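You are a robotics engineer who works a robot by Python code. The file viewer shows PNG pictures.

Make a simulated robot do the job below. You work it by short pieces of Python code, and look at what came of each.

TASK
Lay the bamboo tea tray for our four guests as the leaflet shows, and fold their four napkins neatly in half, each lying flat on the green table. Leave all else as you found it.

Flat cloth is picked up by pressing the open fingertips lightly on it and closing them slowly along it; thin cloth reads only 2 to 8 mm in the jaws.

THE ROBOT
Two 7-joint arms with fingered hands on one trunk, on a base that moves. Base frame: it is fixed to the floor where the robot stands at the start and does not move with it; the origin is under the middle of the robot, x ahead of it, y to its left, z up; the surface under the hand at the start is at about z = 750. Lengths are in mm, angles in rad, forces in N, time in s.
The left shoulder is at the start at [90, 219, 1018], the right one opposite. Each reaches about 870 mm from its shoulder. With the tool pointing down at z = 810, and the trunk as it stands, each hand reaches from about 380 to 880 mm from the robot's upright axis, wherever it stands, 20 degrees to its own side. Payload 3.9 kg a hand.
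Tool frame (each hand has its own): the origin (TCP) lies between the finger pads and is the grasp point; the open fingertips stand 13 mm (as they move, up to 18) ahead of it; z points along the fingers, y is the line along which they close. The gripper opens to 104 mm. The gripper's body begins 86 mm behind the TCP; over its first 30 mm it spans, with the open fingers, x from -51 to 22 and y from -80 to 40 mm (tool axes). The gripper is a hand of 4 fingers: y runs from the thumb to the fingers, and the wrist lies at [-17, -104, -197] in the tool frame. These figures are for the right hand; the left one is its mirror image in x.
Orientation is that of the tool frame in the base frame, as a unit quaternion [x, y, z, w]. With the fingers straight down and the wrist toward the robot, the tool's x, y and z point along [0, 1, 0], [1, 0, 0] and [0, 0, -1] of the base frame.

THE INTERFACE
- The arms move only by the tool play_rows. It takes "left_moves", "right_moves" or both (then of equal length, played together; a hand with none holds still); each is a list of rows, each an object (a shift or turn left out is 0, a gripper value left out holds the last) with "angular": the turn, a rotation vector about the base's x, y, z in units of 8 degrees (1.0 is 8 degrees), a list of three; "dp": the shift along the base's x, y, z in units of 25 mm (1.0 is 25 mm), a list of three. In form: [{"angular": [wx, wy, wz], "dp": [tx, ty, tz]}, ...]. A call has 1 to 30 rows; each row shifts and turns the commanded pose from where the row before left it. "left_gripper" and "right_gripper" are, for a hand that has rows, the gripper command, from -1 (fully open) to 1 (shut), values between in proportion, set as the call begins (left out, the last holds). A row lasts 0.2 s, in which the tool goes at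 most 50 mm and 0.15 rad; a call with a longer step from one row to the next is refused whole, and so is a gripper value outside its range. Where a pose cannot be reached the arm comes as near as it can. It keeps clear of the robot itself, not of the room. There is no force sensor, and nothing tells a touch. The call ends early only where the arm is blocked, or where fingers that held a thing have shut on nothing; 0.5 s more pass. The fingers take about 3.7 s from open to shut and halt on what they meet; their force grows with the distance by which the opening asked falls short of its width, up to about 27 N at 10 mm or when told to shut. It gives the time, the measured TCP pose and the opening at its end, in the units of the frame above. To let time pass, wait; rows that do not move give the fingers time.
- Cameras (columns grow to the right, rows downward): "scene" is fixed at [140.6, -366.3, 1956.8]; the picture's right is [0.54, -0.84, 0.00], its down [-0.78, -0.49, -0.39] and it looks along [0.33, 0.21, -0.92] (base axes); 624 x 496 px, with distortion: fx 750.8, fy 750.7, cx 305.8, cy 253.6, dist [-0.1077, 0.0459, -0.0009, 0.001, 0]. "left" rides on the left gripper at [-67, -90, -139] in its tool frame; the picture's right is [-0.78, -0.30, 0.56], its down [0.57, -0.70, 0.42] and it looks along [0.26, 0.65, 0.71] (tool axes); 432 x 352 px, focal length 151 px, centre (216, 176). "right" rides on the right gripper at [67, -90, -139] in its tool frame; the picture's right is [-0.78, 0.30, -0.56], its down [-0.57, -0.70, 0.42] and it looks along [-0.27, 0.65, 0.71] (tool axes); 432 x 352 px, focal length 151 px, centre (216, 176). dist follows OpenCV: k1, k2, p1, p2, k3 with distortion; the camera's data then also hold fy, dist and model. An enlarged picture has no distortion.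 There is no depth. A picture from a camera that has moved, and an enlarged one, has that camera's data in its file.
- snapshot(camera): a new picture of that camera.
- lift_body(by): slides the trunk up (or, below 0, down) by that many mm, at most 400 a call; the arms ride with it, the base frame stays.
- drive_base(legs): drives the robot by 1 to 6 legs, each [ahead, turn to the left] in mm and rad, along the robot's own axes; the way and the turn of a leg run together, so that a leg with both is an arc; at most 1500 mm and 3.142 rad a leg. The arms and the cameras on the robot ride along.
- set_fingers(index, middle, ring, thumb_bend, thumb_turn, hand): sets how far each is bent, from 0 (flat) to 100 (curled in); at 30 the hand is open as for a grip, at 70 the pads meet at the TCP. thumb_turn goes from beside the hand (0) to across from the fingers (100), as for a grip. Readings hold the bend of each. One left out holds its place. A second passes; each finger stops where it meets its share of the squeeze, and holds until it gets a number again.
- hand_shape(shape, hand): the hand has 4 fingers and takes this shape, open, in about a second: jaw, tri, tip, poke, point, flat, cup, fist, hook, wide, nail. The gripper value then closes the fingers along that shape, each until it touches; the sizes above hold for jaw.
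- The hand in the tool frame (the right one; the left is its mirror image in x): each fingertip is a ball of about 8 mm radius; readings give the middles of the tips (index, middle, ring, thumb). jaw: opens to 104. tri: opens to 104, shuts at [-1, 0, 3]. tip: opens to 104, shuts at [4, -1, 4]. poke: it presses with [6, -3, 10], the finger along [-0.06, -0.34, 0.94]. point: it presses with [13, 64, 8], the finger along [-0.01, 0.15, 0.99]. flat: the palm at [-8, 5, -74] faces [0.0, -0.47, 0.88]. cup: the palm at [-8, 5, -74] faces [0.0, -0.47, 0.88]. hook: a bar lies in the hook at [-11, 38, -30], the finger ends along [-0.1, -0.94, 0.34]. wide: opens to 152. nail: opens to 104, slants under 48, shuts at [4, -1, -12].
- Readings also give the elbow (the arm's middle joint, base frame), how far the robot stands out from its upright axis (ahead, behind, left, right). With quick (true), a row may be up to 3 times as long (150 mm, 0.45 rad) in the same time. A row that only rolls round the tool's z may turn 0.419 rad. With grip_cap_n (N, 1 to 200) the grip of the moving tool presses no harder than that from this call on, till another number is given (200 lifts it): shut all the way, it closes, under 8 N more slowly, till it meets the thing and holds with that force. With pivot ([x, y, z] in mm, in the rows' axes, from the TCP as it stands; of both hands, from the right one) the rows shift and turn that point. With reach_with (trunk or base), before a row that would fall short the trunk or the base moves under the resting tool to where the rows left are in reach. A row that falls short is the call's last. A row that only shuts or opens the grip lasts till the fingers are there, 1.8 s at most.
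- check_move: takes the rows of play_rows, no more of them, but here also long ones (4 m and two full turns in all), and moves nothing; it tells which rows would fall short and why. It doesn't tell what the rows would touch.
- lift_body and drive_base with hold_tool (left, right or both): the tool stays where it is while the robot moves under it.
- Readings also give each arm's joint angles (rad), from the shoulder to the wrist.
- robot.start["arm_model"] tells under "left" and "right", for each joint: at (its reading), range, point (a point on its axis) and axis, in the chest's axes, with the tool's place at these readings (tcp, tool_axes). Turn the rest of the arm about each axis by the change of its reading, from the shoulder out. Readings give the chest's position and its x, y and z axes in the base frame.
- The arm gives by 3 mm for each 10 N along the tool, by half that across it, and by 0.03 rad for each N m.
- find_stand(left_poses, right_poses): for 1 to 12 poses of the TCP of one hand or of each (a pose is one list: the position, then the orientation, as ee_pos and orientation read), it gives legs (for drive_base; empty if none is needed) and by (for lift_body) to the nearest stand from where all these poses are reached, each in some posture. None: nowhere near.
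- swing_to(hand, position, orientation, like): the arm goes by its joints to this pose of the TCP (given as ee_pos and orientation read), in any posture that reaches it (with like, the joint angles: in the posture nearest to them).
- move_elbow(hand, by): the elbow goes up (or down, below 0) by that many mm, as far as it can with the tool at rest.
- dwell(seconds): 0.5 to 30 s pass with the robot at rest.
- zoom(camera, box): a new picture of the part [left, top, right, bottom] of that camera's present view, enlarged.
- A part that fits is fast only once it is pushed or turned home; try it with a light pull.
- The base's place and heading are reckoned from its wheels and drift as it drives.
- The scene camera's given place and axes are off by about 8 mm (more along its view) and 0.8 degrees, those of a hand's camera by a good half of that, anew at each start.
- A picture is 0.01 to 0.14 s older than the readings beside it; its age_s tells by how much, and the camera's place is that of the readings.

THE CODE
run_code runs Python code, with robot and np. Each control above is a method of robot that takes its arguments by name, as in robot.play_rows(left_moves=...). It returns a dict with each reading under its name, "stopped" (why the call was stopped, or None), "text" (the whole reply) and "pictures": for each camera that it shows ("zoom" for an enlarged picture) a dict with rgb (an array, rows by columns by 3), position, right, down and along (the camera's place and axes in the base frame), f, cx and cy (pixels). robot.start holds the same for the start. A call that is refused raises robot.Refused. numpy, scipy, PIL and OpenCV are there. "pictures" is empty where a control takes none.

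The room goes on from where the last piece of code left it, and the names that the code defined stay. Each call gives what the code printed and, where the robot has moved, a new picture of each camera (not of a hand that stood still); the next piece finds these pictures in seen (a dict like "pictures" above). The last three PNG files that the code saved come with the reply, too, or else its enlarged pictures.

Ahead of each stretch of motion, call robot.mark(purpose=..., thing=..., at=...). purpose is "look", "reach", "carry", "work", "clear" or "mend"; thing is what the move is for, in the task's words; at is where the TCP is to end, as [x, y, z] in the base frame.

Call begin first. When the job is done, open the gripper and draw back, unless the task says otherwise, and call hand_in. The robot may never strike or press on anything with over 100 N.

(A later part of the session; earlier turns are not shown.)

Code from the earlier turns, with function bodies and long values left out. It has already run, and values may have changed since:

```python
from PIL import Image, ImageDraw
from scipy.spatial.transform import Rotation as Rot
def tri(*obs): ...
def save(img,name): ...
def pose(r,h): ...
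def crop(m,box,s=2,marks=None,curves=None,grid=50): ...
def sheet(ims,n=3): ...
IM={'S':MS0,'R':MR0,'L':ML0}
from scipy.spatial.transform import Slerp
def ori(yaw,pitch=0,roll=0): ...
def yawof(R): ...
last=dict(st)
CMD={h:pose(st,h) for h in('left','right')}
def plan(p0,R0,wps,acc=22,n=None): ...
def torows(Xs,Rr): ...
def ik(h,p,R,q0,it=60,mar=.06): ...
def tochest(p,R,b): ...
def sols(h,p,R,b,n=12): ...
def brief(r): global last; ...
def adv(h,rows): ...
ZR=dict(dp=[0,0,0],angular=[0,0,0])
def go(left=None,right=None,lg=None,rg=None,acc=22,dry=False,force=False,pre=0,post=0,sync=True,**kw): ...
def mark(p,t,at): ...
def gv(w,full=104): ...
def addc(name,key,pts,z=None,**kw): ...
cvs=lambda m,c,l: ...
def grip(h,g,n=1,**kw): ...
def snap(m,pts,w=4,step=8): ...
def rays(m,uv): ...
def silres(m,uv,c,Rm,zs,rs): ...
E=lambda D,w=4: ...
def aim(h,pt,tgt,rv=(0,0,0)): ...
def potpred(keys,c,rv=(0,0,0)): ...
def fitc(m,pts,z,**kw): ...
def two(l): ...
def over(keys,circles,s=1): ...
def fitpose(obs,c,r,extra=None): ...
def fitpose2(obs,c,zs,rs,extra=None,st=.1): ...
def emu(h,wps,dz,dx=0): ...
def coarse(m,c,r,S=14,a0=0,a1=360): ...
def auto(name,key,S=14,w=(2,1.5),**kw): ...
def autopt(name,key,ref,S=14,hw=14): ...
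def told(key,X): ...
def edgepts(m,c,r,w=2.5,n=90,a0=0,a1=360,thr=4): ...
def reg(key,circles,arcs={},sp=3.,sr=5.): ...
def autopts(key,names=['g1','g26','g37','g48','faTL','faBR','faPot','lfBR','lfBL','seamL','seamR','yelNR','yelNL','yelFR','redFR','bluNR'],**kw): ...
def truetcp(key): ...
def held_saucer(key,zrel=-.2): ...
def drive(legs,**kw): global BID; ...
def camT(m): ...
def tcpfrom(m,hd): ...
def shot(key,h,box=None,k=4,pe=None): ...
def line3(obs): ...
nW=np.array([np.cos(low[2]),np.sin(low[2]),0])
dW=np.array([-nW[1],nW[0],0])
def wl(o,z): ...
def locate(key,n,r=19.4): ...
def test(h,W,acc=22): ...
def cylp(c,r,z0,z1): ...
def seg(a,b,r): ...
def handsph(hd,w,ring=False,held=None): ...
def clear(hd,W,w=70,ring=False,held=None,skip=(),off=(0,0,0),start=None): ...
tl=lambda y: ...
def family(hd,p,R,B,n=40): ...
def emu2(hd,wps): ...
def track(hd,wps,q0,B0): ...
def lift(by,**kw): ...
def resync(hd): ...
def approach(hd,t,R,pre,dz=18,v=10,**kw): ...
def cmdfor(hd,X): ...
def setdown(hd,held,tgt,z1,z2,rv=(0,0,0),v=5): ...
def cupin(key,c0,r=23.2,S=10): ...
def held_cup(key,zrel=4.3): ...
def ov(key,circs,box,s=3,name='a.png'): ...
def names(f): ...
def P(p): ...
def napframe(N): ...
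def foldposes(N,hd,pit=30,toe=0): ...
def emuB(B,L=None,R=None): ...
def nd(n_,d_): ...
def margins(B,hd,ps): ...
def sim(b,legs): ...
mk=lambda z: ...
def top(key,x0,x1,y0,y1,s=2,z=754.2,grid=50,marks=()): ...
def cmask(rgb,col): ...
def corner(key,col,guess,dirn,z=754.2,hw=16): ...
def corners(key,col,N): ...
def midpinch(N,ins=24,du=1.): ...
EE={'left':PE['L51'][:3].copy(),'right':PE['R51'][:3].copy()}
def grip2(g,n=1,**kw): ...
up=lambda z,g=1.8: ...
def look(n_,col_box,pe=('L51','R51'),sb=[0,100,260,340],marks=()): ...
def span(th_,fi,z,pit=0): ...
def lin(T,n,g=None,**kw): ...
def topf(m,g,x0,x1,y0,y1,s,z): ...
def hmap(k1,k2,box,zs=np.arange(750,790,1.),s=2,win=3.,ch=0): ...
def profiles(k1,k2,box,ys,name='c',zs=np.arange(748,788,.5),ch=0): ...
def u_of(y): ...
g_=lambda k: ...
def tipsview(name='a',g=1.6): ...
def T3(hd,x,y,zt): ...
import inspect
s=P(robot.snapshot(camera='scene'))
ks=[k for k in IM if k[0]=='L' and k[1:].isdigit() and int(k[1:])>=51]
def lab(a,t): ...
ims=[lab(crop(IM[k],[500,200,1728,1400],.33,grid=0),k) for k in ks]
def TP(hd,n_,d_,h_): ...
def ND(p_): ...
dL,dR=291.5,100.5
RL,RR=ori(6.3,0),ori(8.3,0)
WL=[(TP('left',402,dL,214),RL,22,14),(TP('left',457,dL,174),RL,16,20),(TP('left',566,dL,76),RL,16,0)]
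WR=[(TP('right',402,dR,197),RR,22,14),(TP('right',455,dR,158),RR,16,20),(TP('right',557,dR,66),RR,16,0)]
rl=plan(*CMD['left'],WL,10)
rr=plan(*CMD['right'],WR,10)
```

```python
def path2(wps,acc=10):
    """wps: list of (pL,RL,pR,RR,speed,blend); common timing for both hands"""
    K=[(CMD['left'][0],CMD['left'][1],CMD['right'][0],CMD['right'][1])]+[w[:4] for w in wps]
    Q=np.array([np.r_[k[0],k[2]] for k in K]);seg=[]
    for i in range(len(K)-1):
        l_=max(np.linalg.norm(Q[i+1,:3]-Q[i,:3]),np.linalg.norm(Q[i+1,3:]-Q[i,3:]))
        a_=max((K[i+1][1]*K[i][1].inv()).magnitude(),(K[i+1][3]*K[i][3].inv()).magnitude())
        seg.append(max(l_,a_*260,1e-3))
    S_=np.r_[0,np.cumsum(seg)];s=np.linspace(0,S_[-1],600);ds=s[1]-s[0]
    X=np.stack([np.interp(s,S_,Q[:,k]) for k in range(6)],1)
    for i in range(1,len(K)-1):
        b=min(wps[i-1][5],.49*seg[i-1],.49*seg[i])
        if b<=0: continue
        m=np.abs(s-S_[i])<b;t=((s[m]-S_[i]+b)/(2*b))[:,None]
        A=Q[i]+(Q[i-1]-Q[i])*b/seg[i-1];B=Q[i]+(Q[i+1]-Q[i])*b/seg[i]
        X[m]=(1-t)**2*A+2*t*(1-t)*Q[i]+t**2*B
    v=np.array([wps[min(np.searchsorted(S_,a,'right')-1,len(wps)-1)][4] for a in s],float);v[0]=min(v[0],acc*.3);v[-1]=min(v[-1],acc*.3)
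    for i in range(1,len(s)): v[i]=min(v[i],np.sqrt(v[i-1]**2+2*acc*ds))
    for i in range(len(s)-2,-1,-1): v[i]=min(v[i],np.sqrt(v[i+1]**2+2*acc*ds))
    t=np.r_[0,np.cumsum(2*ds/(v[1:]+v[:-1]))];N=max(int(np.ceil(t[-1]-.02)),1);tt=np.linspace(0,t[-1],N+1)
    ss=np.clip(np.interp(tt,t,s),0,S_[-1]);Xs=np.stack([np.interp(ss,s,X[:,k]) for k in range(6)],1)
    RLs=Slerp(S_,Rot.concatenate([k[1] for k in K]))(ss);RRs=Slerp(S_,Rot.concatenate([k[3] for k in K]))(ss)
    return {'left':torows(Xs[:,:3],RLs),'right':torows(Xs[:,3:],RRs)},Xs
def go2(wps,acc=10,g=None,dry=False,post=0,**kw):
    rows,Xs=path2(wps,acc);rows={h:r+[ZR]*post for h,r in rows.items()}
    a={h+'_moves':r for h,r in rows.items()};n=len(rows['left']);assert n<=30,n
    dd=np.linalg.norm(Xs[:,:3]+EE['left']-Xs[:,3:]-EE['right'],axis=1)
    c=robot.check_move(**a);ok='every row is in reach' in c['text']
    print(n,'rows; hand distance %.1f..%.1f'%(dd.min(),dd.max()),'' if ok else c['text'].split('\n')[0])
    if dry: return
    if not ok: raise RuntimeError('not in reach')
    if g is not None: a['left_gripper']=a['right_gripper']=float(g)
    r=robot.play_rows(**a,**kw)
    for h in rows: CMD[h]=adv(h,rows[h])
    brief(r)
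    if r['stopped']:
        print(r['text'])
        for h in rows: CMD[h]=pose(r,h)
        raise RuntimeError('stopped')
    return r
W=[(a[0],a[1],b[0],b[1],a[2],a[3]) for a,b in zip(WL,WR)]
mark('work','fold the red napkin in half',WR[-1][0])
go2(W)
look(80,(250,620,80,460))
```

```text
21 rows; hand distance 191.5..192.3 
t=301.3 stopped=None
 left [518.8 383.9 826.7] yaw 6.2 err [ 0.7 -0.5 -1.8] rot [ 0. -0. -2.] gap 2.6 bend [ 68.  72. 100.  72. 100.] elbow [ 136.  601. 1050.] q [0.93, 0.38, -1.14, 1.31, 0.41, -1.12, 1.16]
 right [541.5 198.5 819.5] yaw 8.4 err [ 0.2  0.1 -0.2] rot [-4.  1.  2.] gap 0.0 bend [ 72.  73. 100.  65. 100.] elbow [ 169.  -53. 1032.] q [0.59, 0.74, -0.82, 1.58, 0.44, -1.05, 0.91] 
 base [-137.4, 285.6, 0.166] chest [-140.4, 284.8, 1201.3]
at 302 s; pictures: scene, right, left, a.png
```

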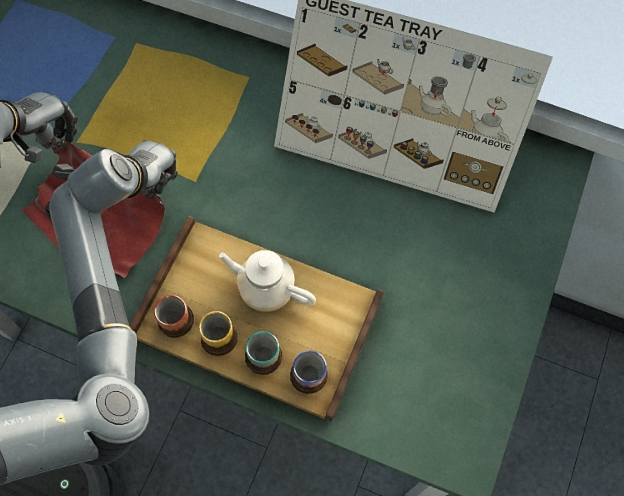

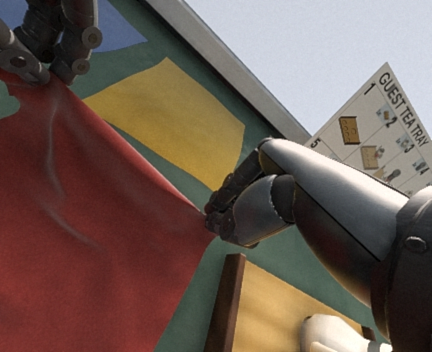

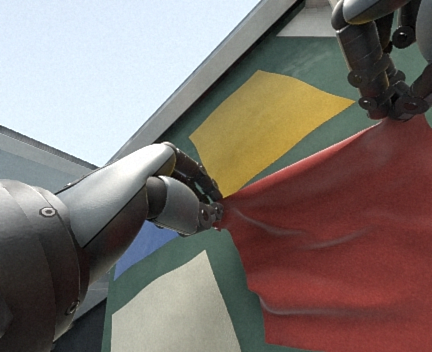

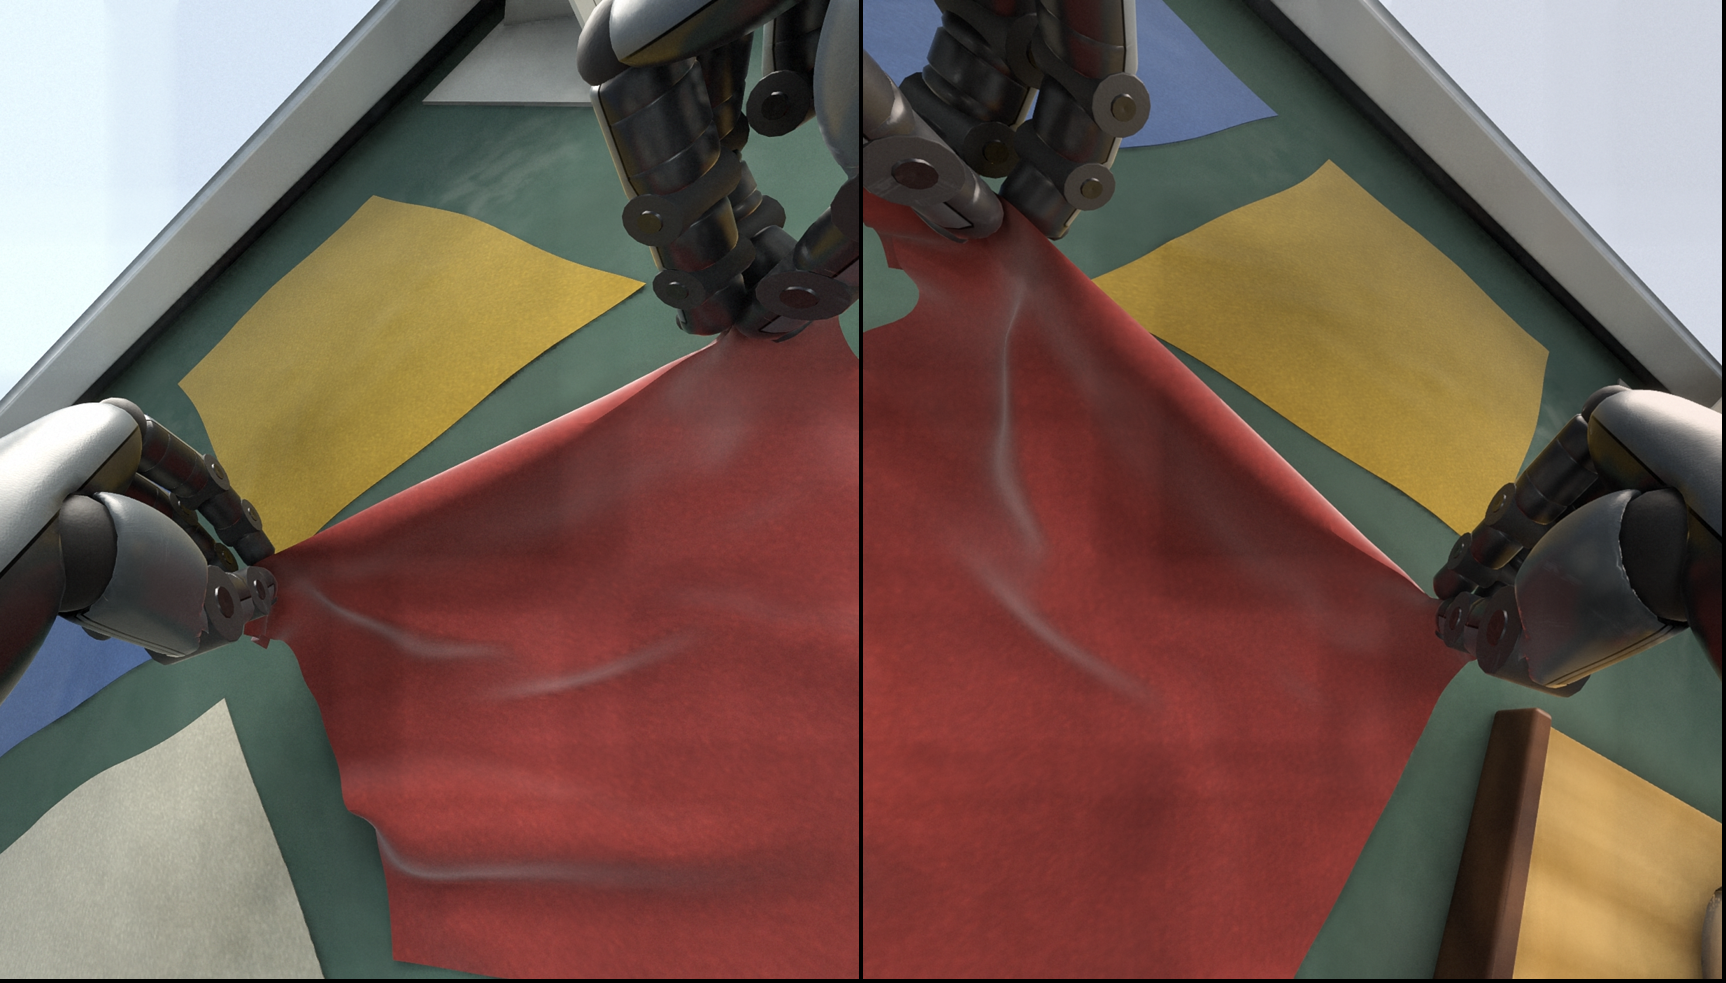

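View /workdir/runs/start0/b.png

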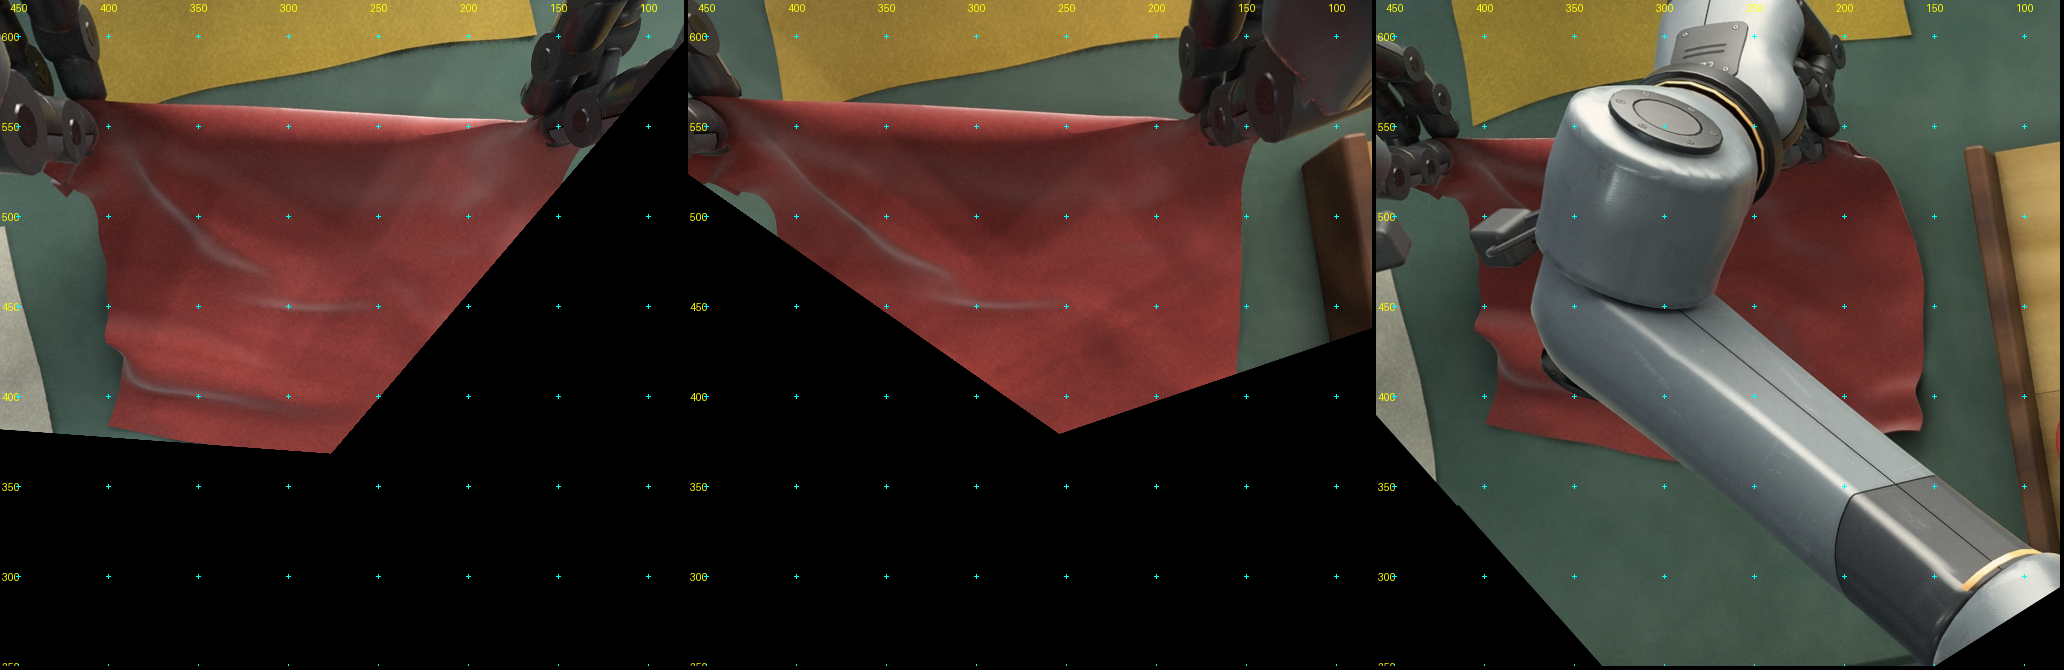

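```python
shot('Lf','left',[195,185,275,255],pe='L51');shot('Rf','right',[0,55,70,120],pe='R51');shot('Sf','scene',[120,160,200,230]);shot('Sg','scene',[20,130,100,200])
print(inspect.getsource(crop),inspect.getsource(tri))
print([IM[k]['rgb'].shape for k in('Lf','Rf','Sf','Sg')])
save(sheet([up(IM[k],1.6) for k in('Lf','Rf','Sf','Sg')],2),'a')
```

```text
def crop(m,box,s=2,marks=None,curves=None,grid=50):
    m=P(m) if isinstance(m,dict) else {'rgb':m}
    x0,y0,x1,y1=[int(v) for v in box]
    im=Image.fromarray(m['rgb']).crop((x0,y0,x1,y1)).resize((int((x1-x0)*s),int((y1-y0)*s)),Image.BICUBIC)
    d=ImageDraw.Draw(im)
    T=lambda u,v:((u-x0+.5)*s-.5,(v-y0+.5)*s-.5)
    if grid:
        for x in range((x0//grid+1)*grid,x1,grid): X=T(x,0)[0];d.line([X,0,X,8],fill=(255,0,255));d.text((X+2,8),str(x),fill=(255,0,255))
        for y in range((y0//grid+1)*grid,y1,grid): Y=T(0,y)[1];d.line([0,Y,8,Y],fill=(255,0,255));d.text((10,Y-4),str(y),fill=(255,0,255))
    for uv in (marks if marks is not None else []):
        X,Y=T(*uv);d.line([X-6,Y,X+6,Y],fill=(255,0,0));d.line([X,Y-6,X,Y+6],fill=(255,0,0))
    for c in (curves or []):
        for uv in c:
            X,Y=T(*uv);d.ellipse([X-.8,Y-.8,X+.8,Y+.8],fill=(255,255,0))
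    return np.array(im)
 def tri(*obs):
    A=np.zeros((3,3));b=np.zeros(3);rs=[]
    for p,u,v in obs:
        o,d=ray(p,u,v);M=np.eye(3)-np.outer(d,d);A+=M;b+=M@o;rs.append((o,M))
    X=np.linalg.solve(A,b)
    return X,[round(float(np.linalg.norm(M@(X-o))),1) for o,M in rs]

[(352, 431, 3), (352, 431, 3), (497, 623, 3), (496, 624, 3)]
at 302 s; pictures: a.png
```

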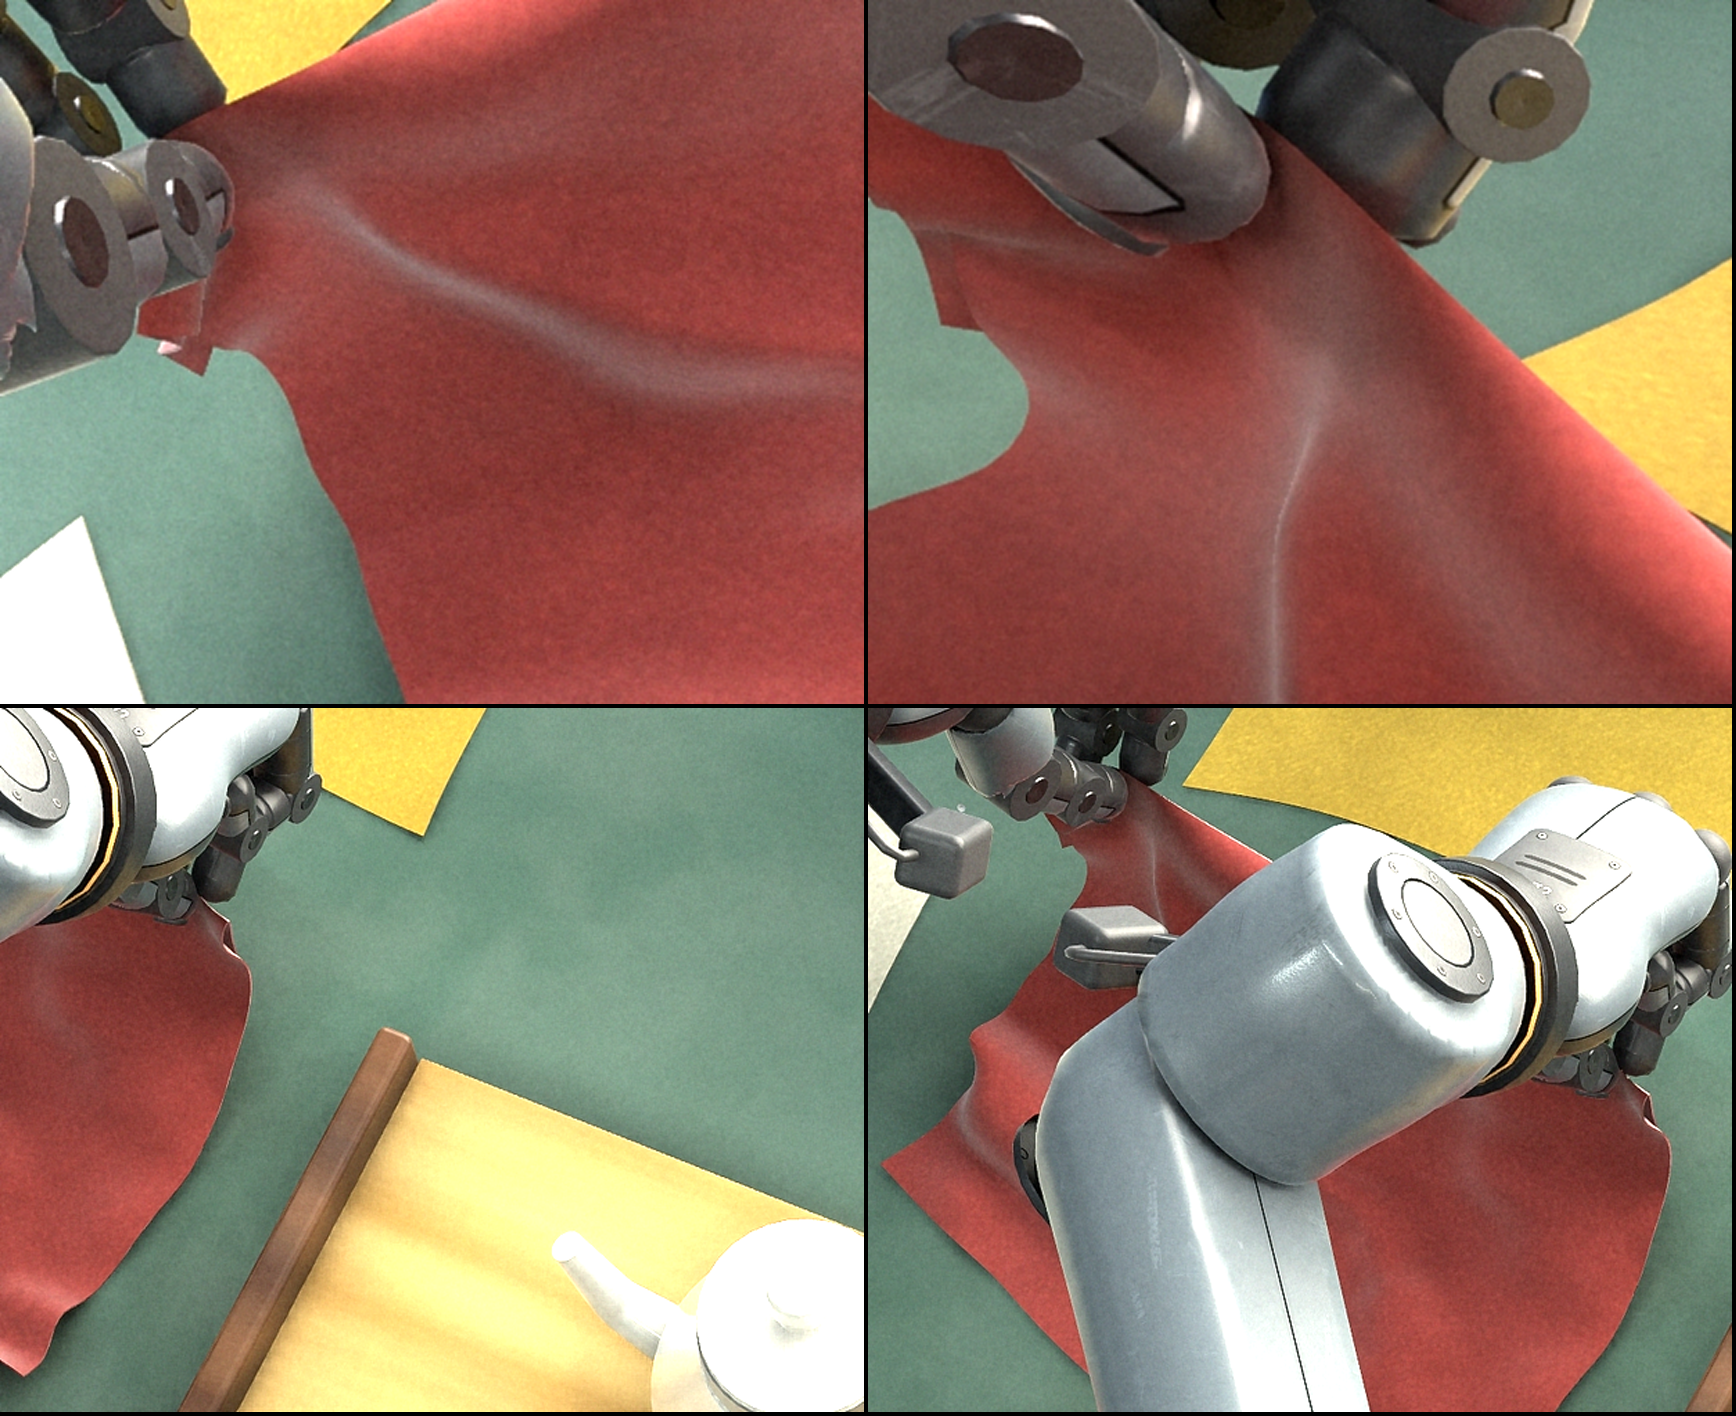

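```python
def TH(hd,x,y,h_): return np.array([x,y,754.2+h_])-EE[hd]
W=[(TH('left',501,381,57),ori(4.5),TH('right',514,190.5,52),ori(6.5),12,10),
   (TH('left',468,379,53),ori(2),TH('right',476,187.8,49),ori(4),12,12),
   (TH('left',437,378,33),ori(0.5),TH('right',444,186.6,33),ori(2.5),12,0)]
mark('work','fold the red napkin in half',W[-1][2])
go2(W,acc=8)
look(81,(300,580,100,450))
```

```text
10 rows; hand distance 191.1..191.5 
t=304.0 stopped=None
 left [447.4 379.5 783.3] yaw 0.4 err [ 1.  -0.1 -2.2] rot [ 0. -3. -2.] gap 2.6 bend [ 68.  72. 100.  72. 100.] elbow [  95.  638. 1022.] q [0.76, 0.5, -1.21, 1.55, 0.28, -1.09, 1.2]
 right [453.4 192.5 786.4] yaw 2.4 err [ 0.2  0.6 -0.3] rot [-1.  1. -1.] gap 0.0 bend [ 72.  73. 100.  65. 100.] elbow [ 113.  -84. 1006.] q [0.35, 0.79, -0.83, 1.84, 0.2, -1.15, 1.15] 
 base [-137.4, 285.6, 0.166] chest [-140.1, 285.0, 1200.5]
at 304 s; pictures: scene, right, left, a.png, b.png
```

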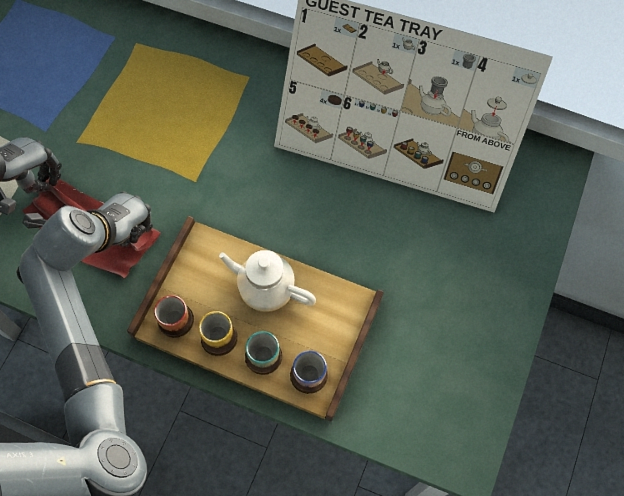

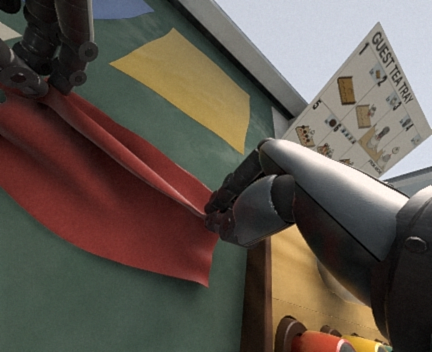

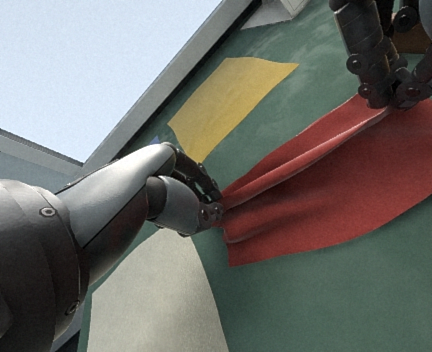

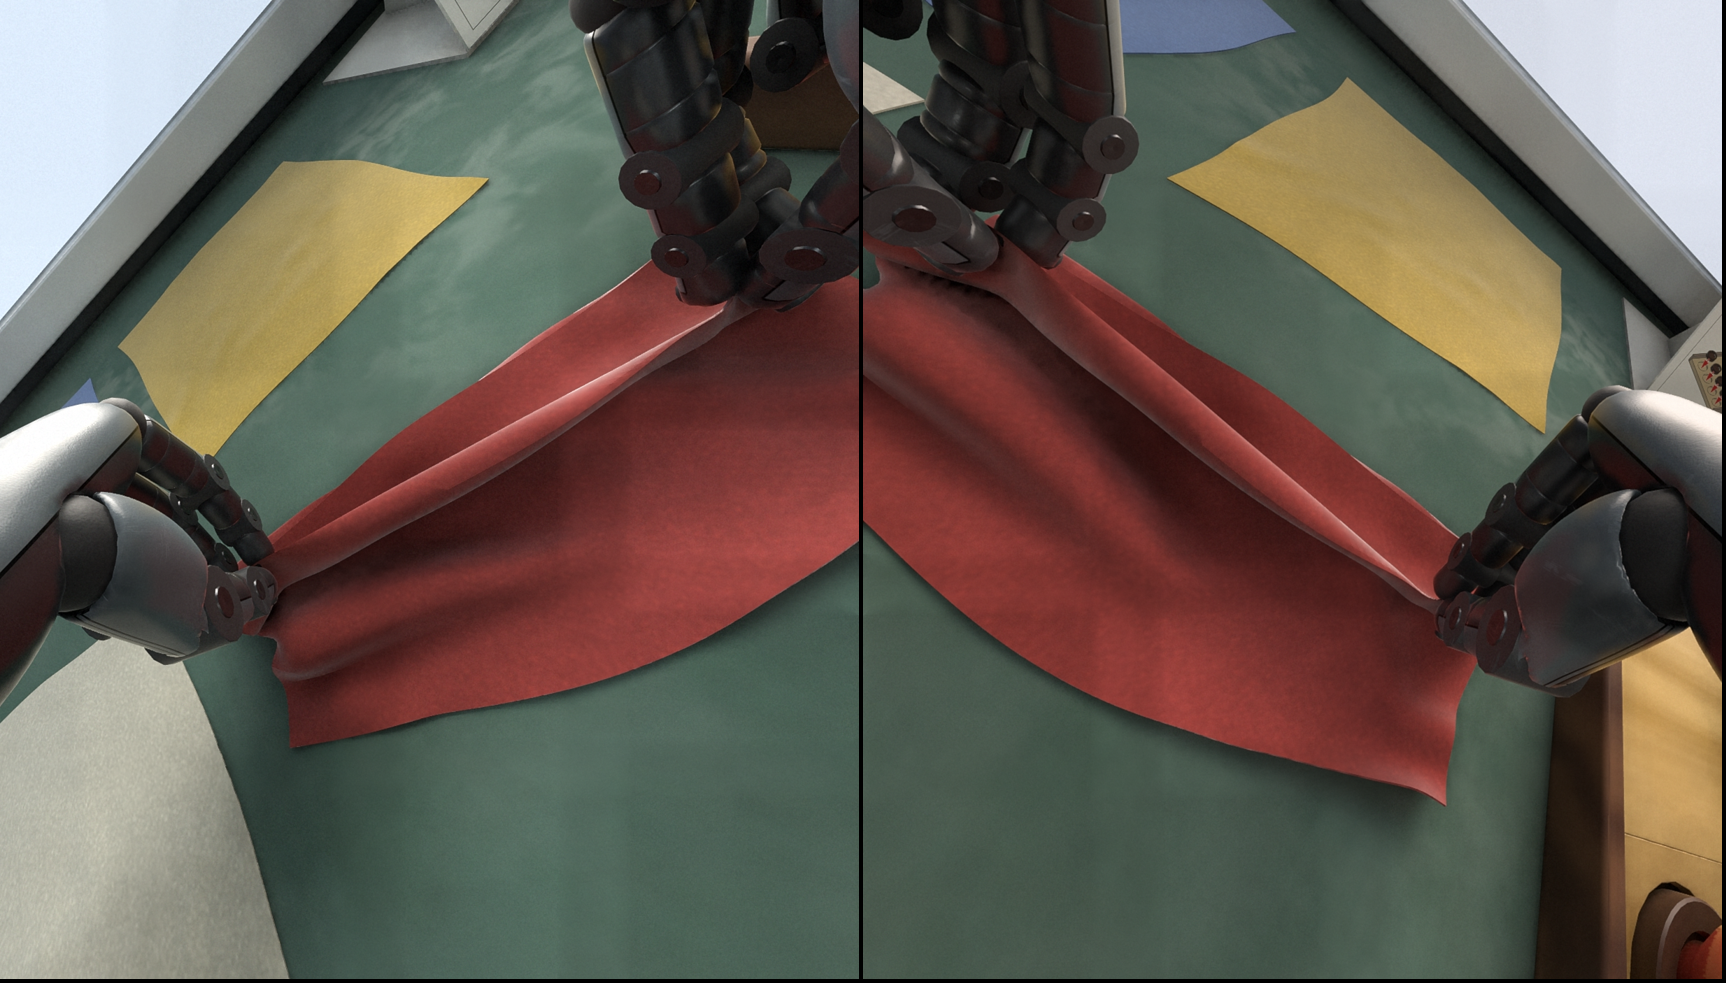

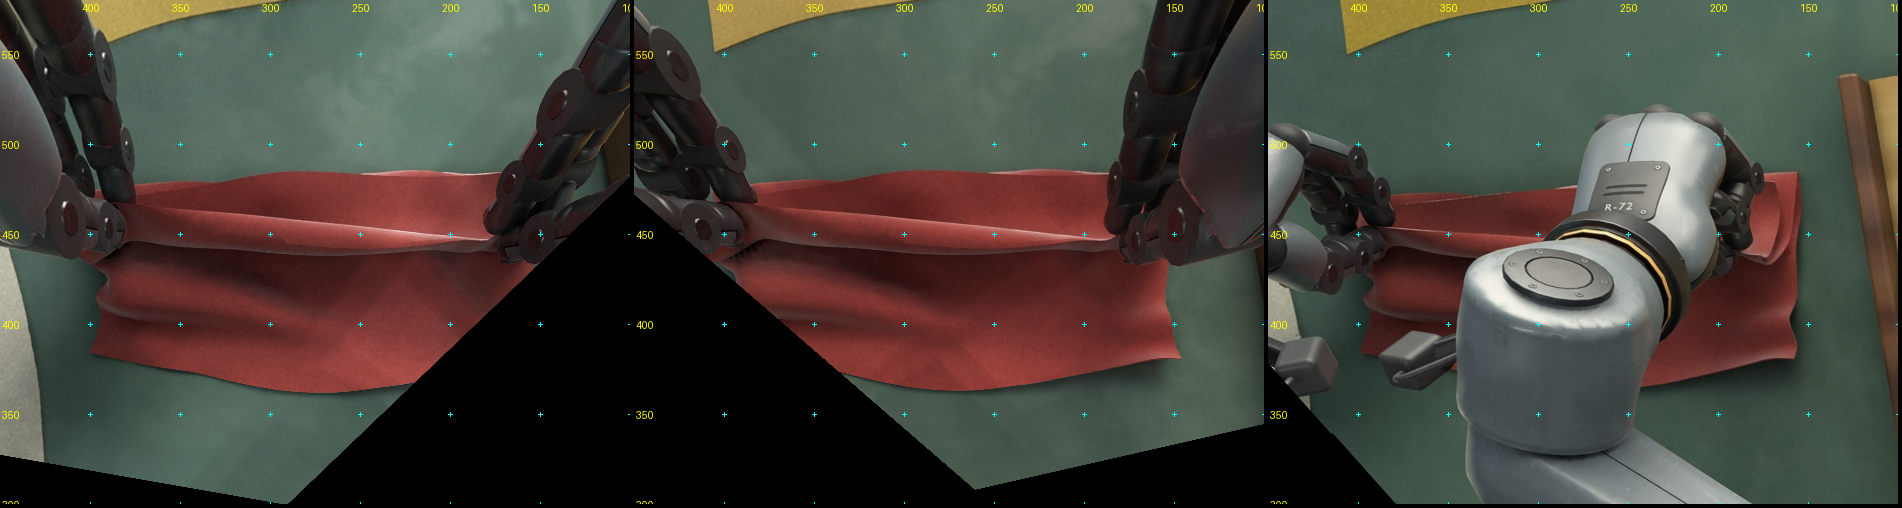

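View /workdir/runs/start0/b.png

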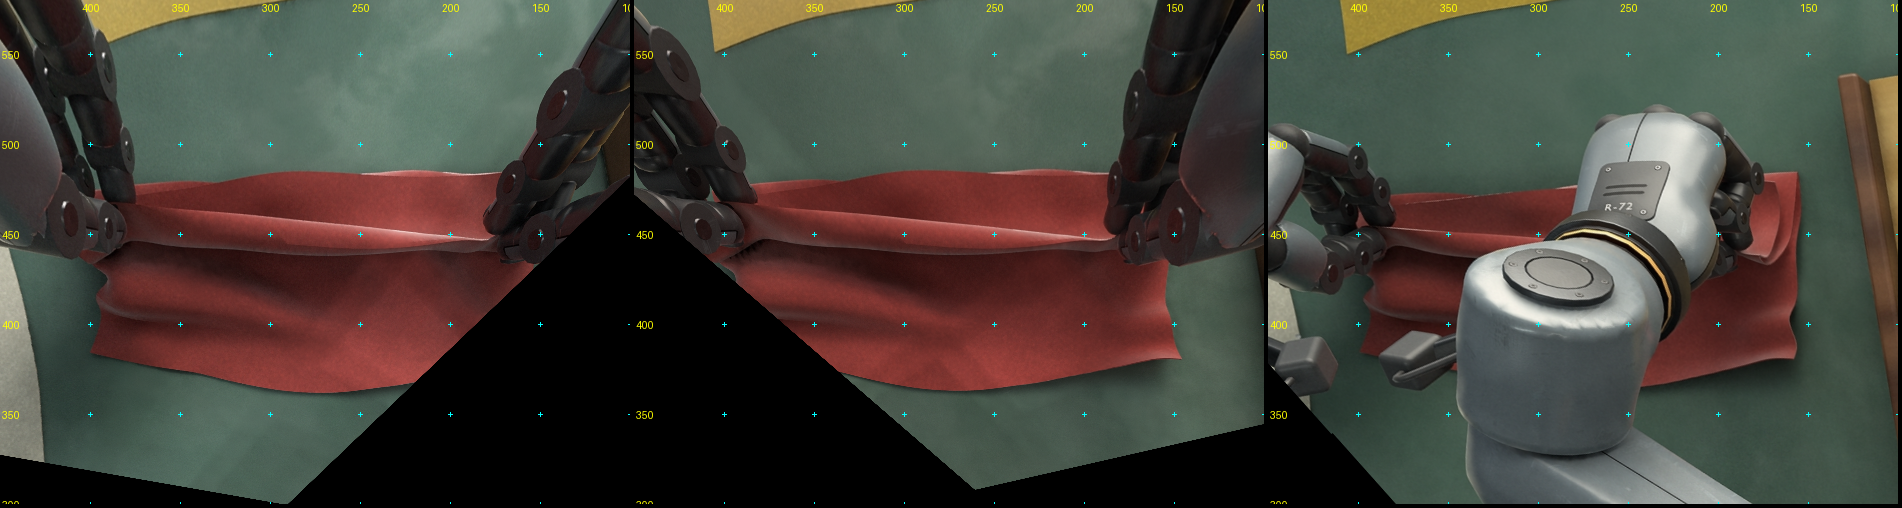

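```python
shot('Sf','scene',[95,205,185,280]);shot('Sg','scene',[15,165,105,240])
shot('Lf','left',[195,160,305,260],pe='L51');shot('Rf','right',[130,160,240,260],pe='R51')
save(sheet([up(IM['Sf'],1.4),up(IM['Sg'],1.4),up(IM['Lf'],2),up(IM['Rf'],2)],2),'a')
print(last['left_fingertips'],last['right_fingertips'])
```

```text
[[-8.1, 13.2, 2.3], [11.1, 0.1, 4.1], [31.0, -4.5, -64.2], [-2.9, -3.4, 1.2]] [[7.4, -1.7, 2.1], [-11.0, -3.3, 1.7], [-30.0, -4.5, -64.9], [-1.1, -13.6, 2.1]]
at 304 s; pictures: a.png
```

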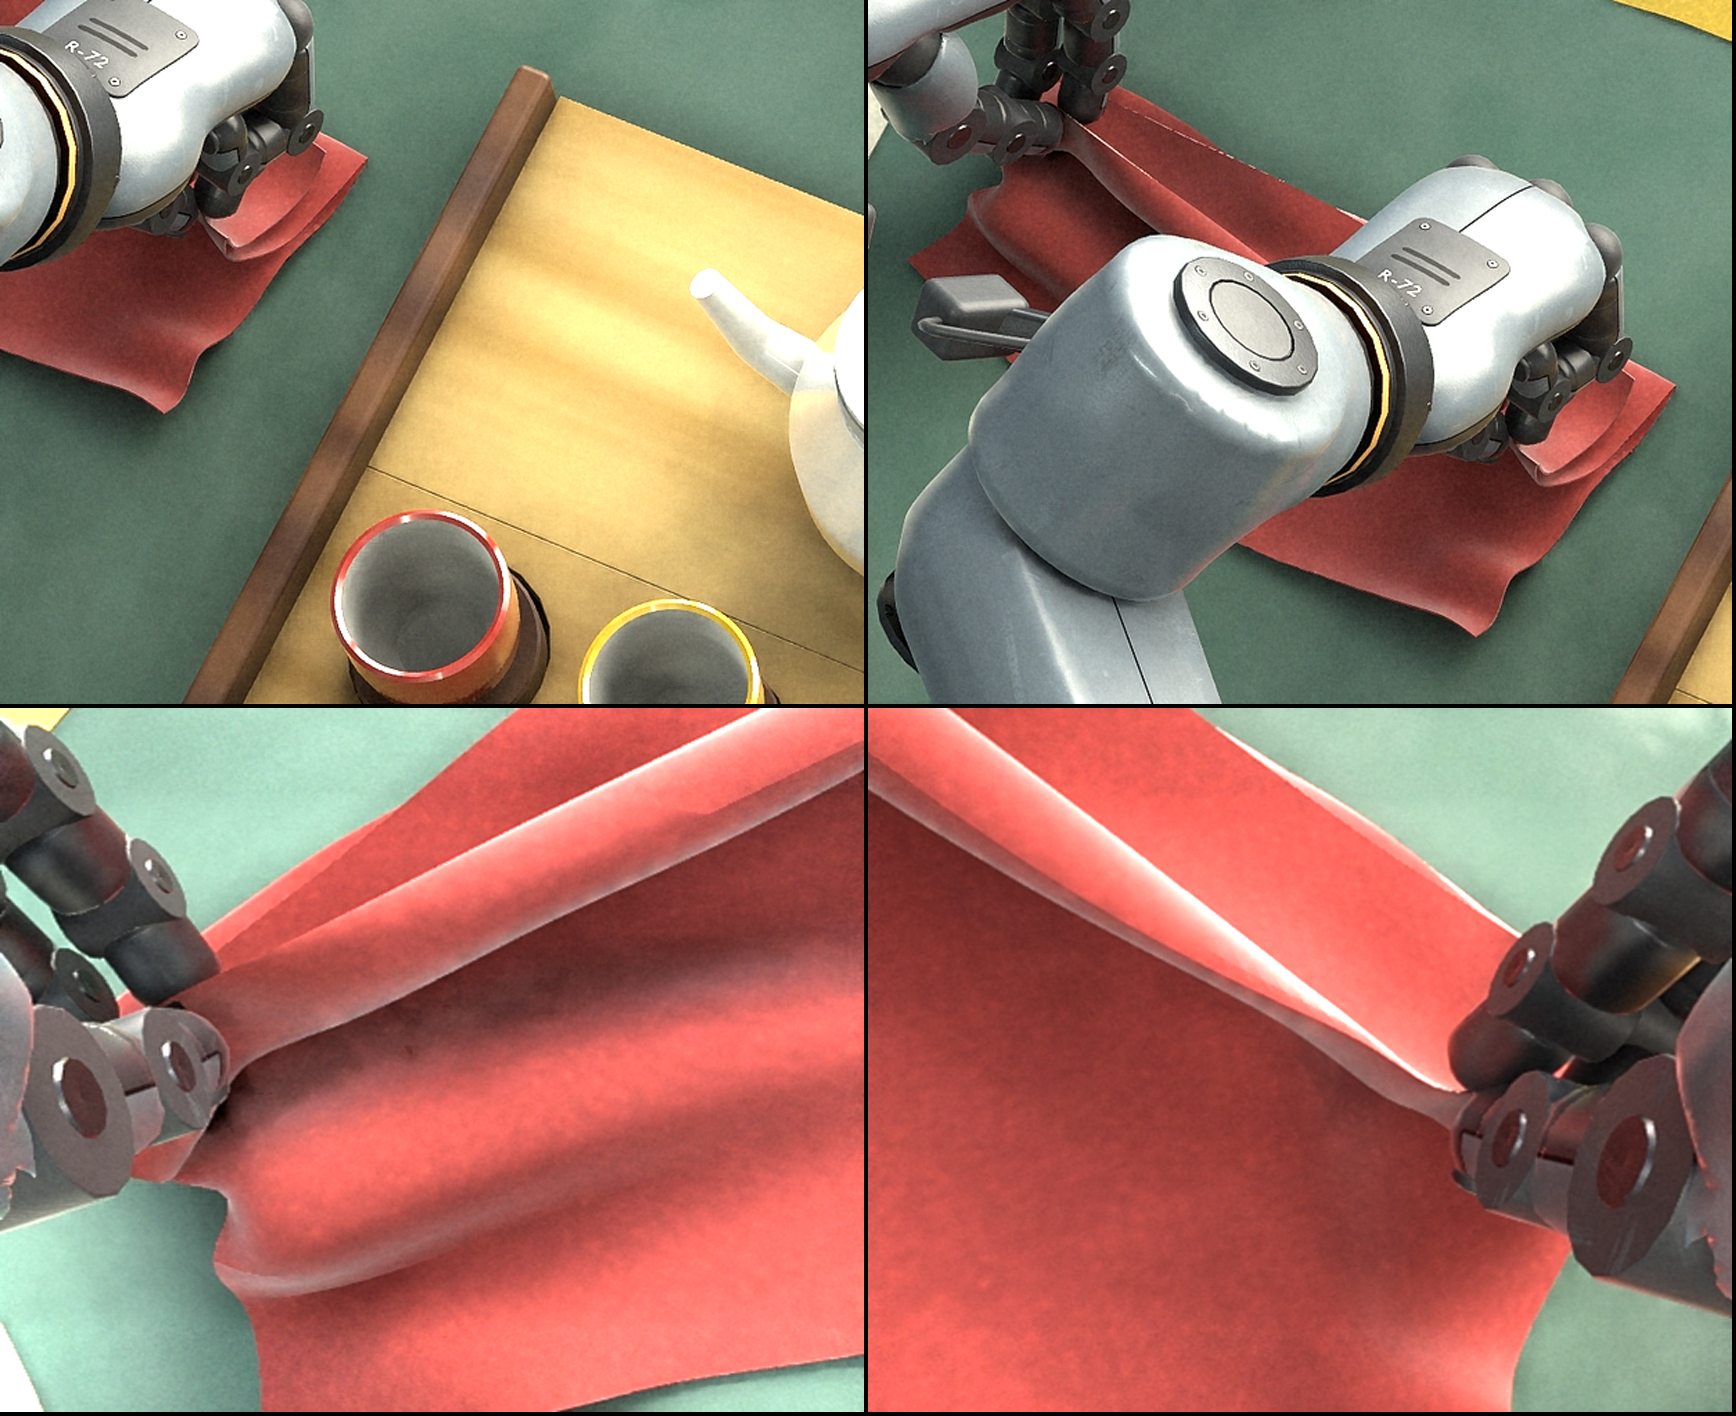

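```python
print([k for k in IM if k[0]=='S'])
ims=[top(k,220,560,100,450,2) for k in('L51','R51','S51') if k in IM]
ims2=[top(k,220,560,100,450,2) for k in('L81','R81','Sg')]
save(sheet(ims+ims2,3),'a')
```

```text
['S', 'S1', 'S3', 'S4', 'S5', 'S9', 'S10', 'S11', 'S12', 'S13', 'S37', 'S40', 'S43', 'S51', 'S56', 'S57', 'S58', 'S59', 'S60', 'S61', 'S62', 'S63', 'S64', 'S65', 'S66', 'S67', 'S68', 'S69', 'S70', 'S72', 'S73', 'S74', 'S75', 'S76', 'S77', 'S78', 'S79', 'S80', 'Sf', 'Sg', 'S81']
at 304 s; pictures: none, as the robot has not moved
```

View /workdir/runs/start0/a.png

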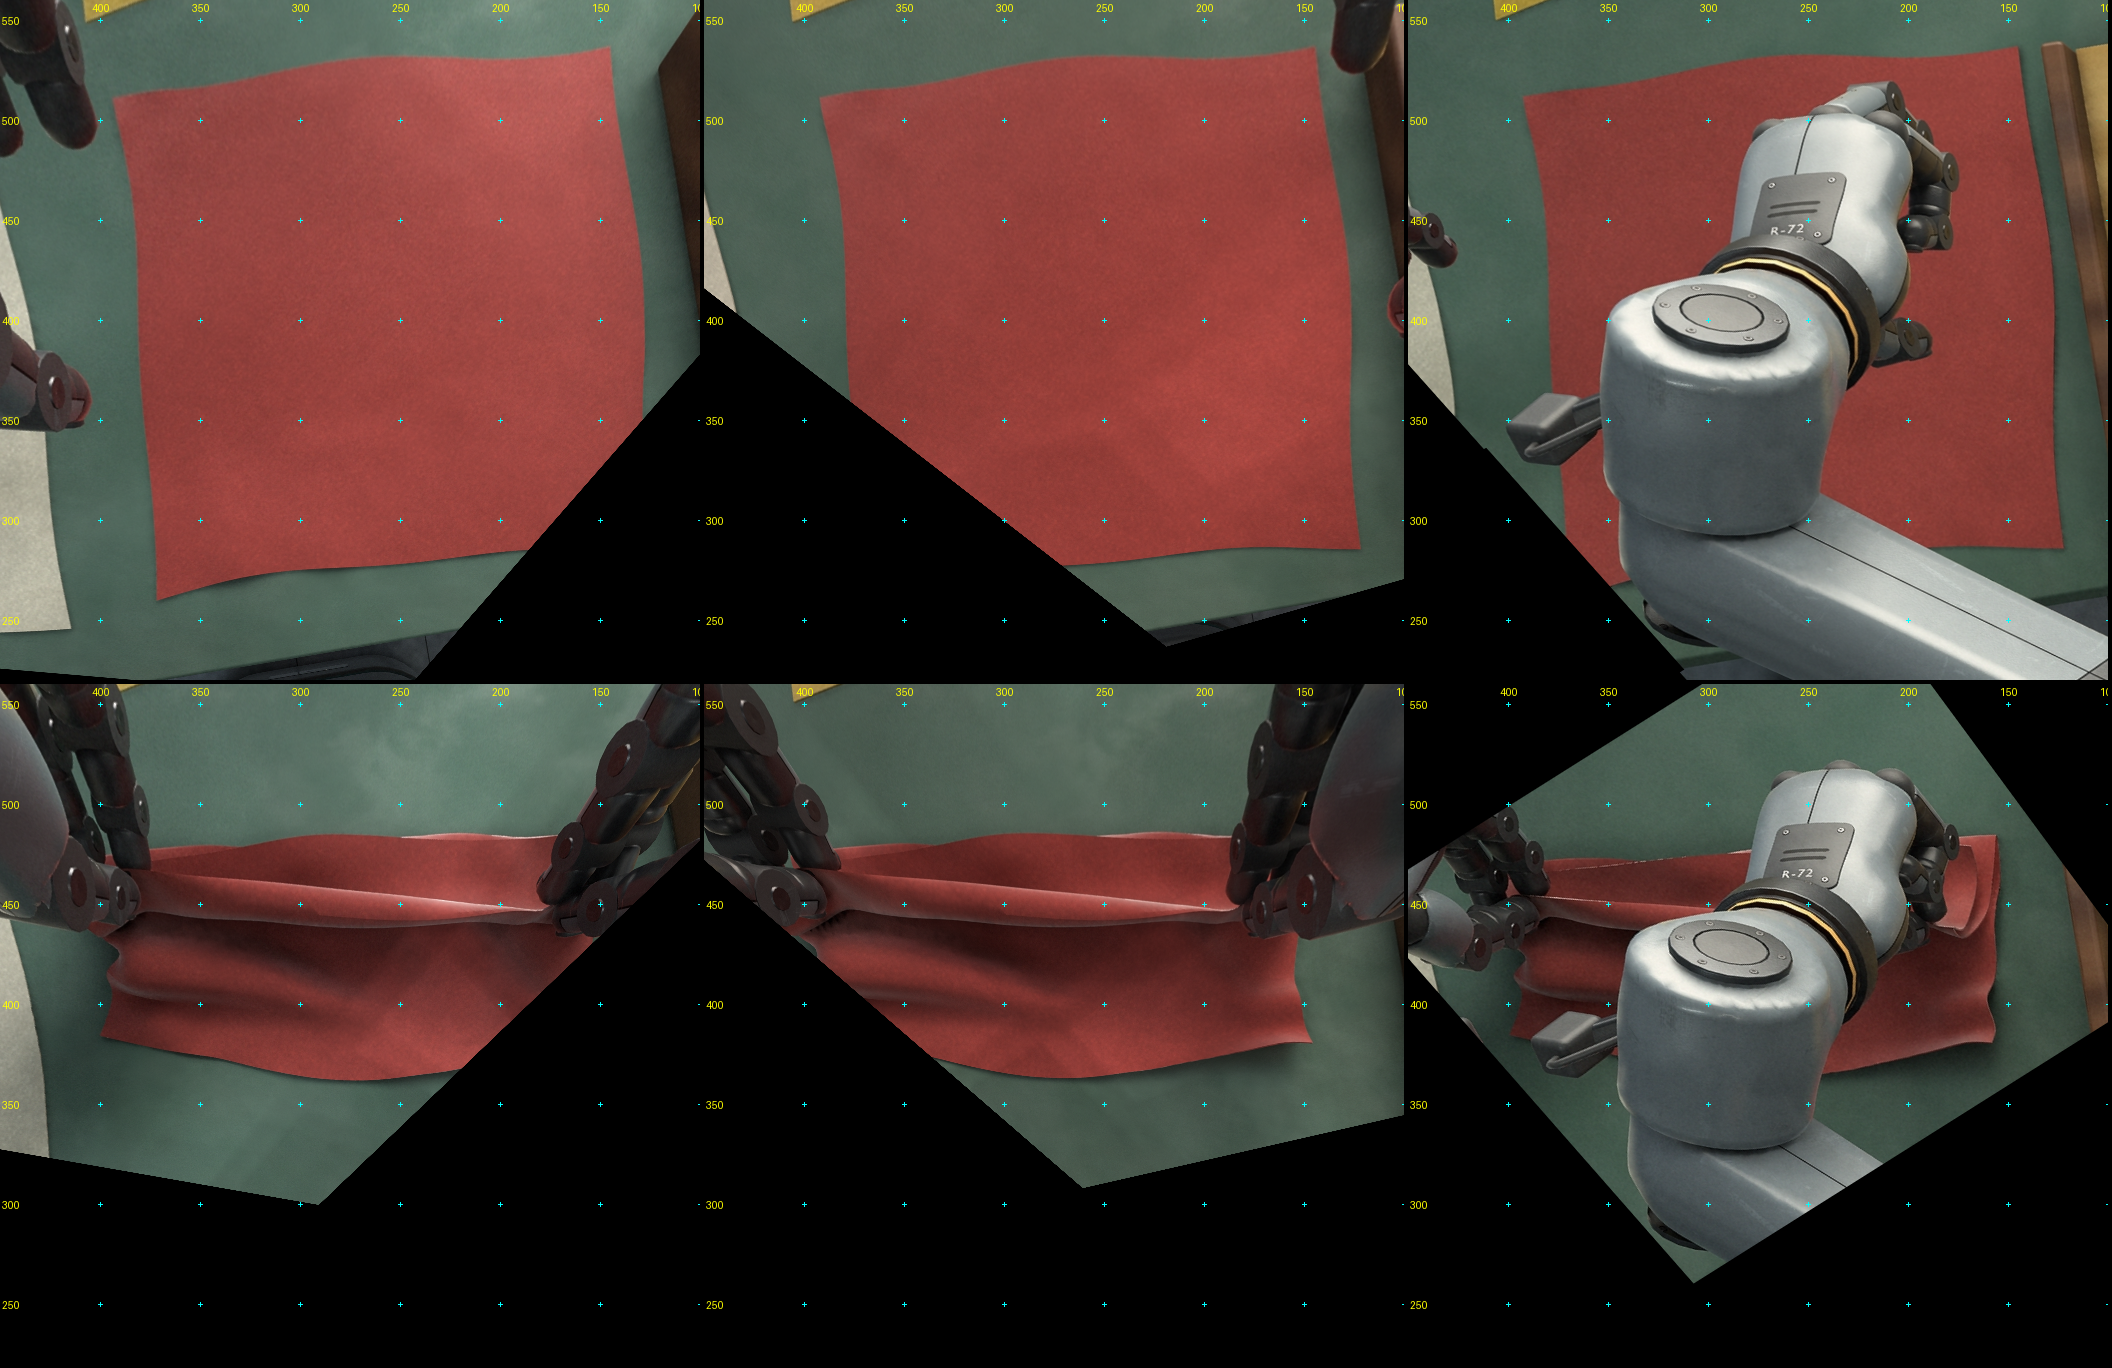

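```python
W=[(TH('left',455,378.5,29),ori(0.5),TH('right',462,187.2,28),ori(2.5),7,0)]
mark('work','fold the red napkin in half',W[-1][2])
go2(W,acc=8)
look(82,(300,580,100,450))
shot('Sf','scene',[95,205,185,280]);shot('Sg','scene',[15,165,105,240])
save(sheet([up(IM['Sf'],1.4),up(IM['Sg'],1.4)],2),'c')
```

```text
4 rows; hand distance 191.4..191.5 
t=305.3 stopped=None
 left [465.  380.  779.7] yaw 0.4 err [ 0.6 -0.1 -1.8] rot [ 3. -3. -2.] gap 2.6 bend [ 68.  72. 100.  72. 100.] elbow [ 105.  629. 1027.] q [0.8, 0.47, -1.22, 1.47, 0.32, -1.05, 1.19]
 right [471.6 192.3 781.2] yaw 2.4 err [ 0.4 -0.2 -0.5] rot [-1.  1. -1.] gap 0.0 bend [ 72.  73. 100.  65. 100.] elbow [ 123.  -75. 1005.] q [0.39, 0.77, -0.83, 1.76, 0.22, -1.12, 1.12] 
 base [-137.4, 285.6, 0.166] chest [-140.2, 284.8, 1200.7]
at 305 s; pictures: scene, right, left, a.png, b.png, c.png
```

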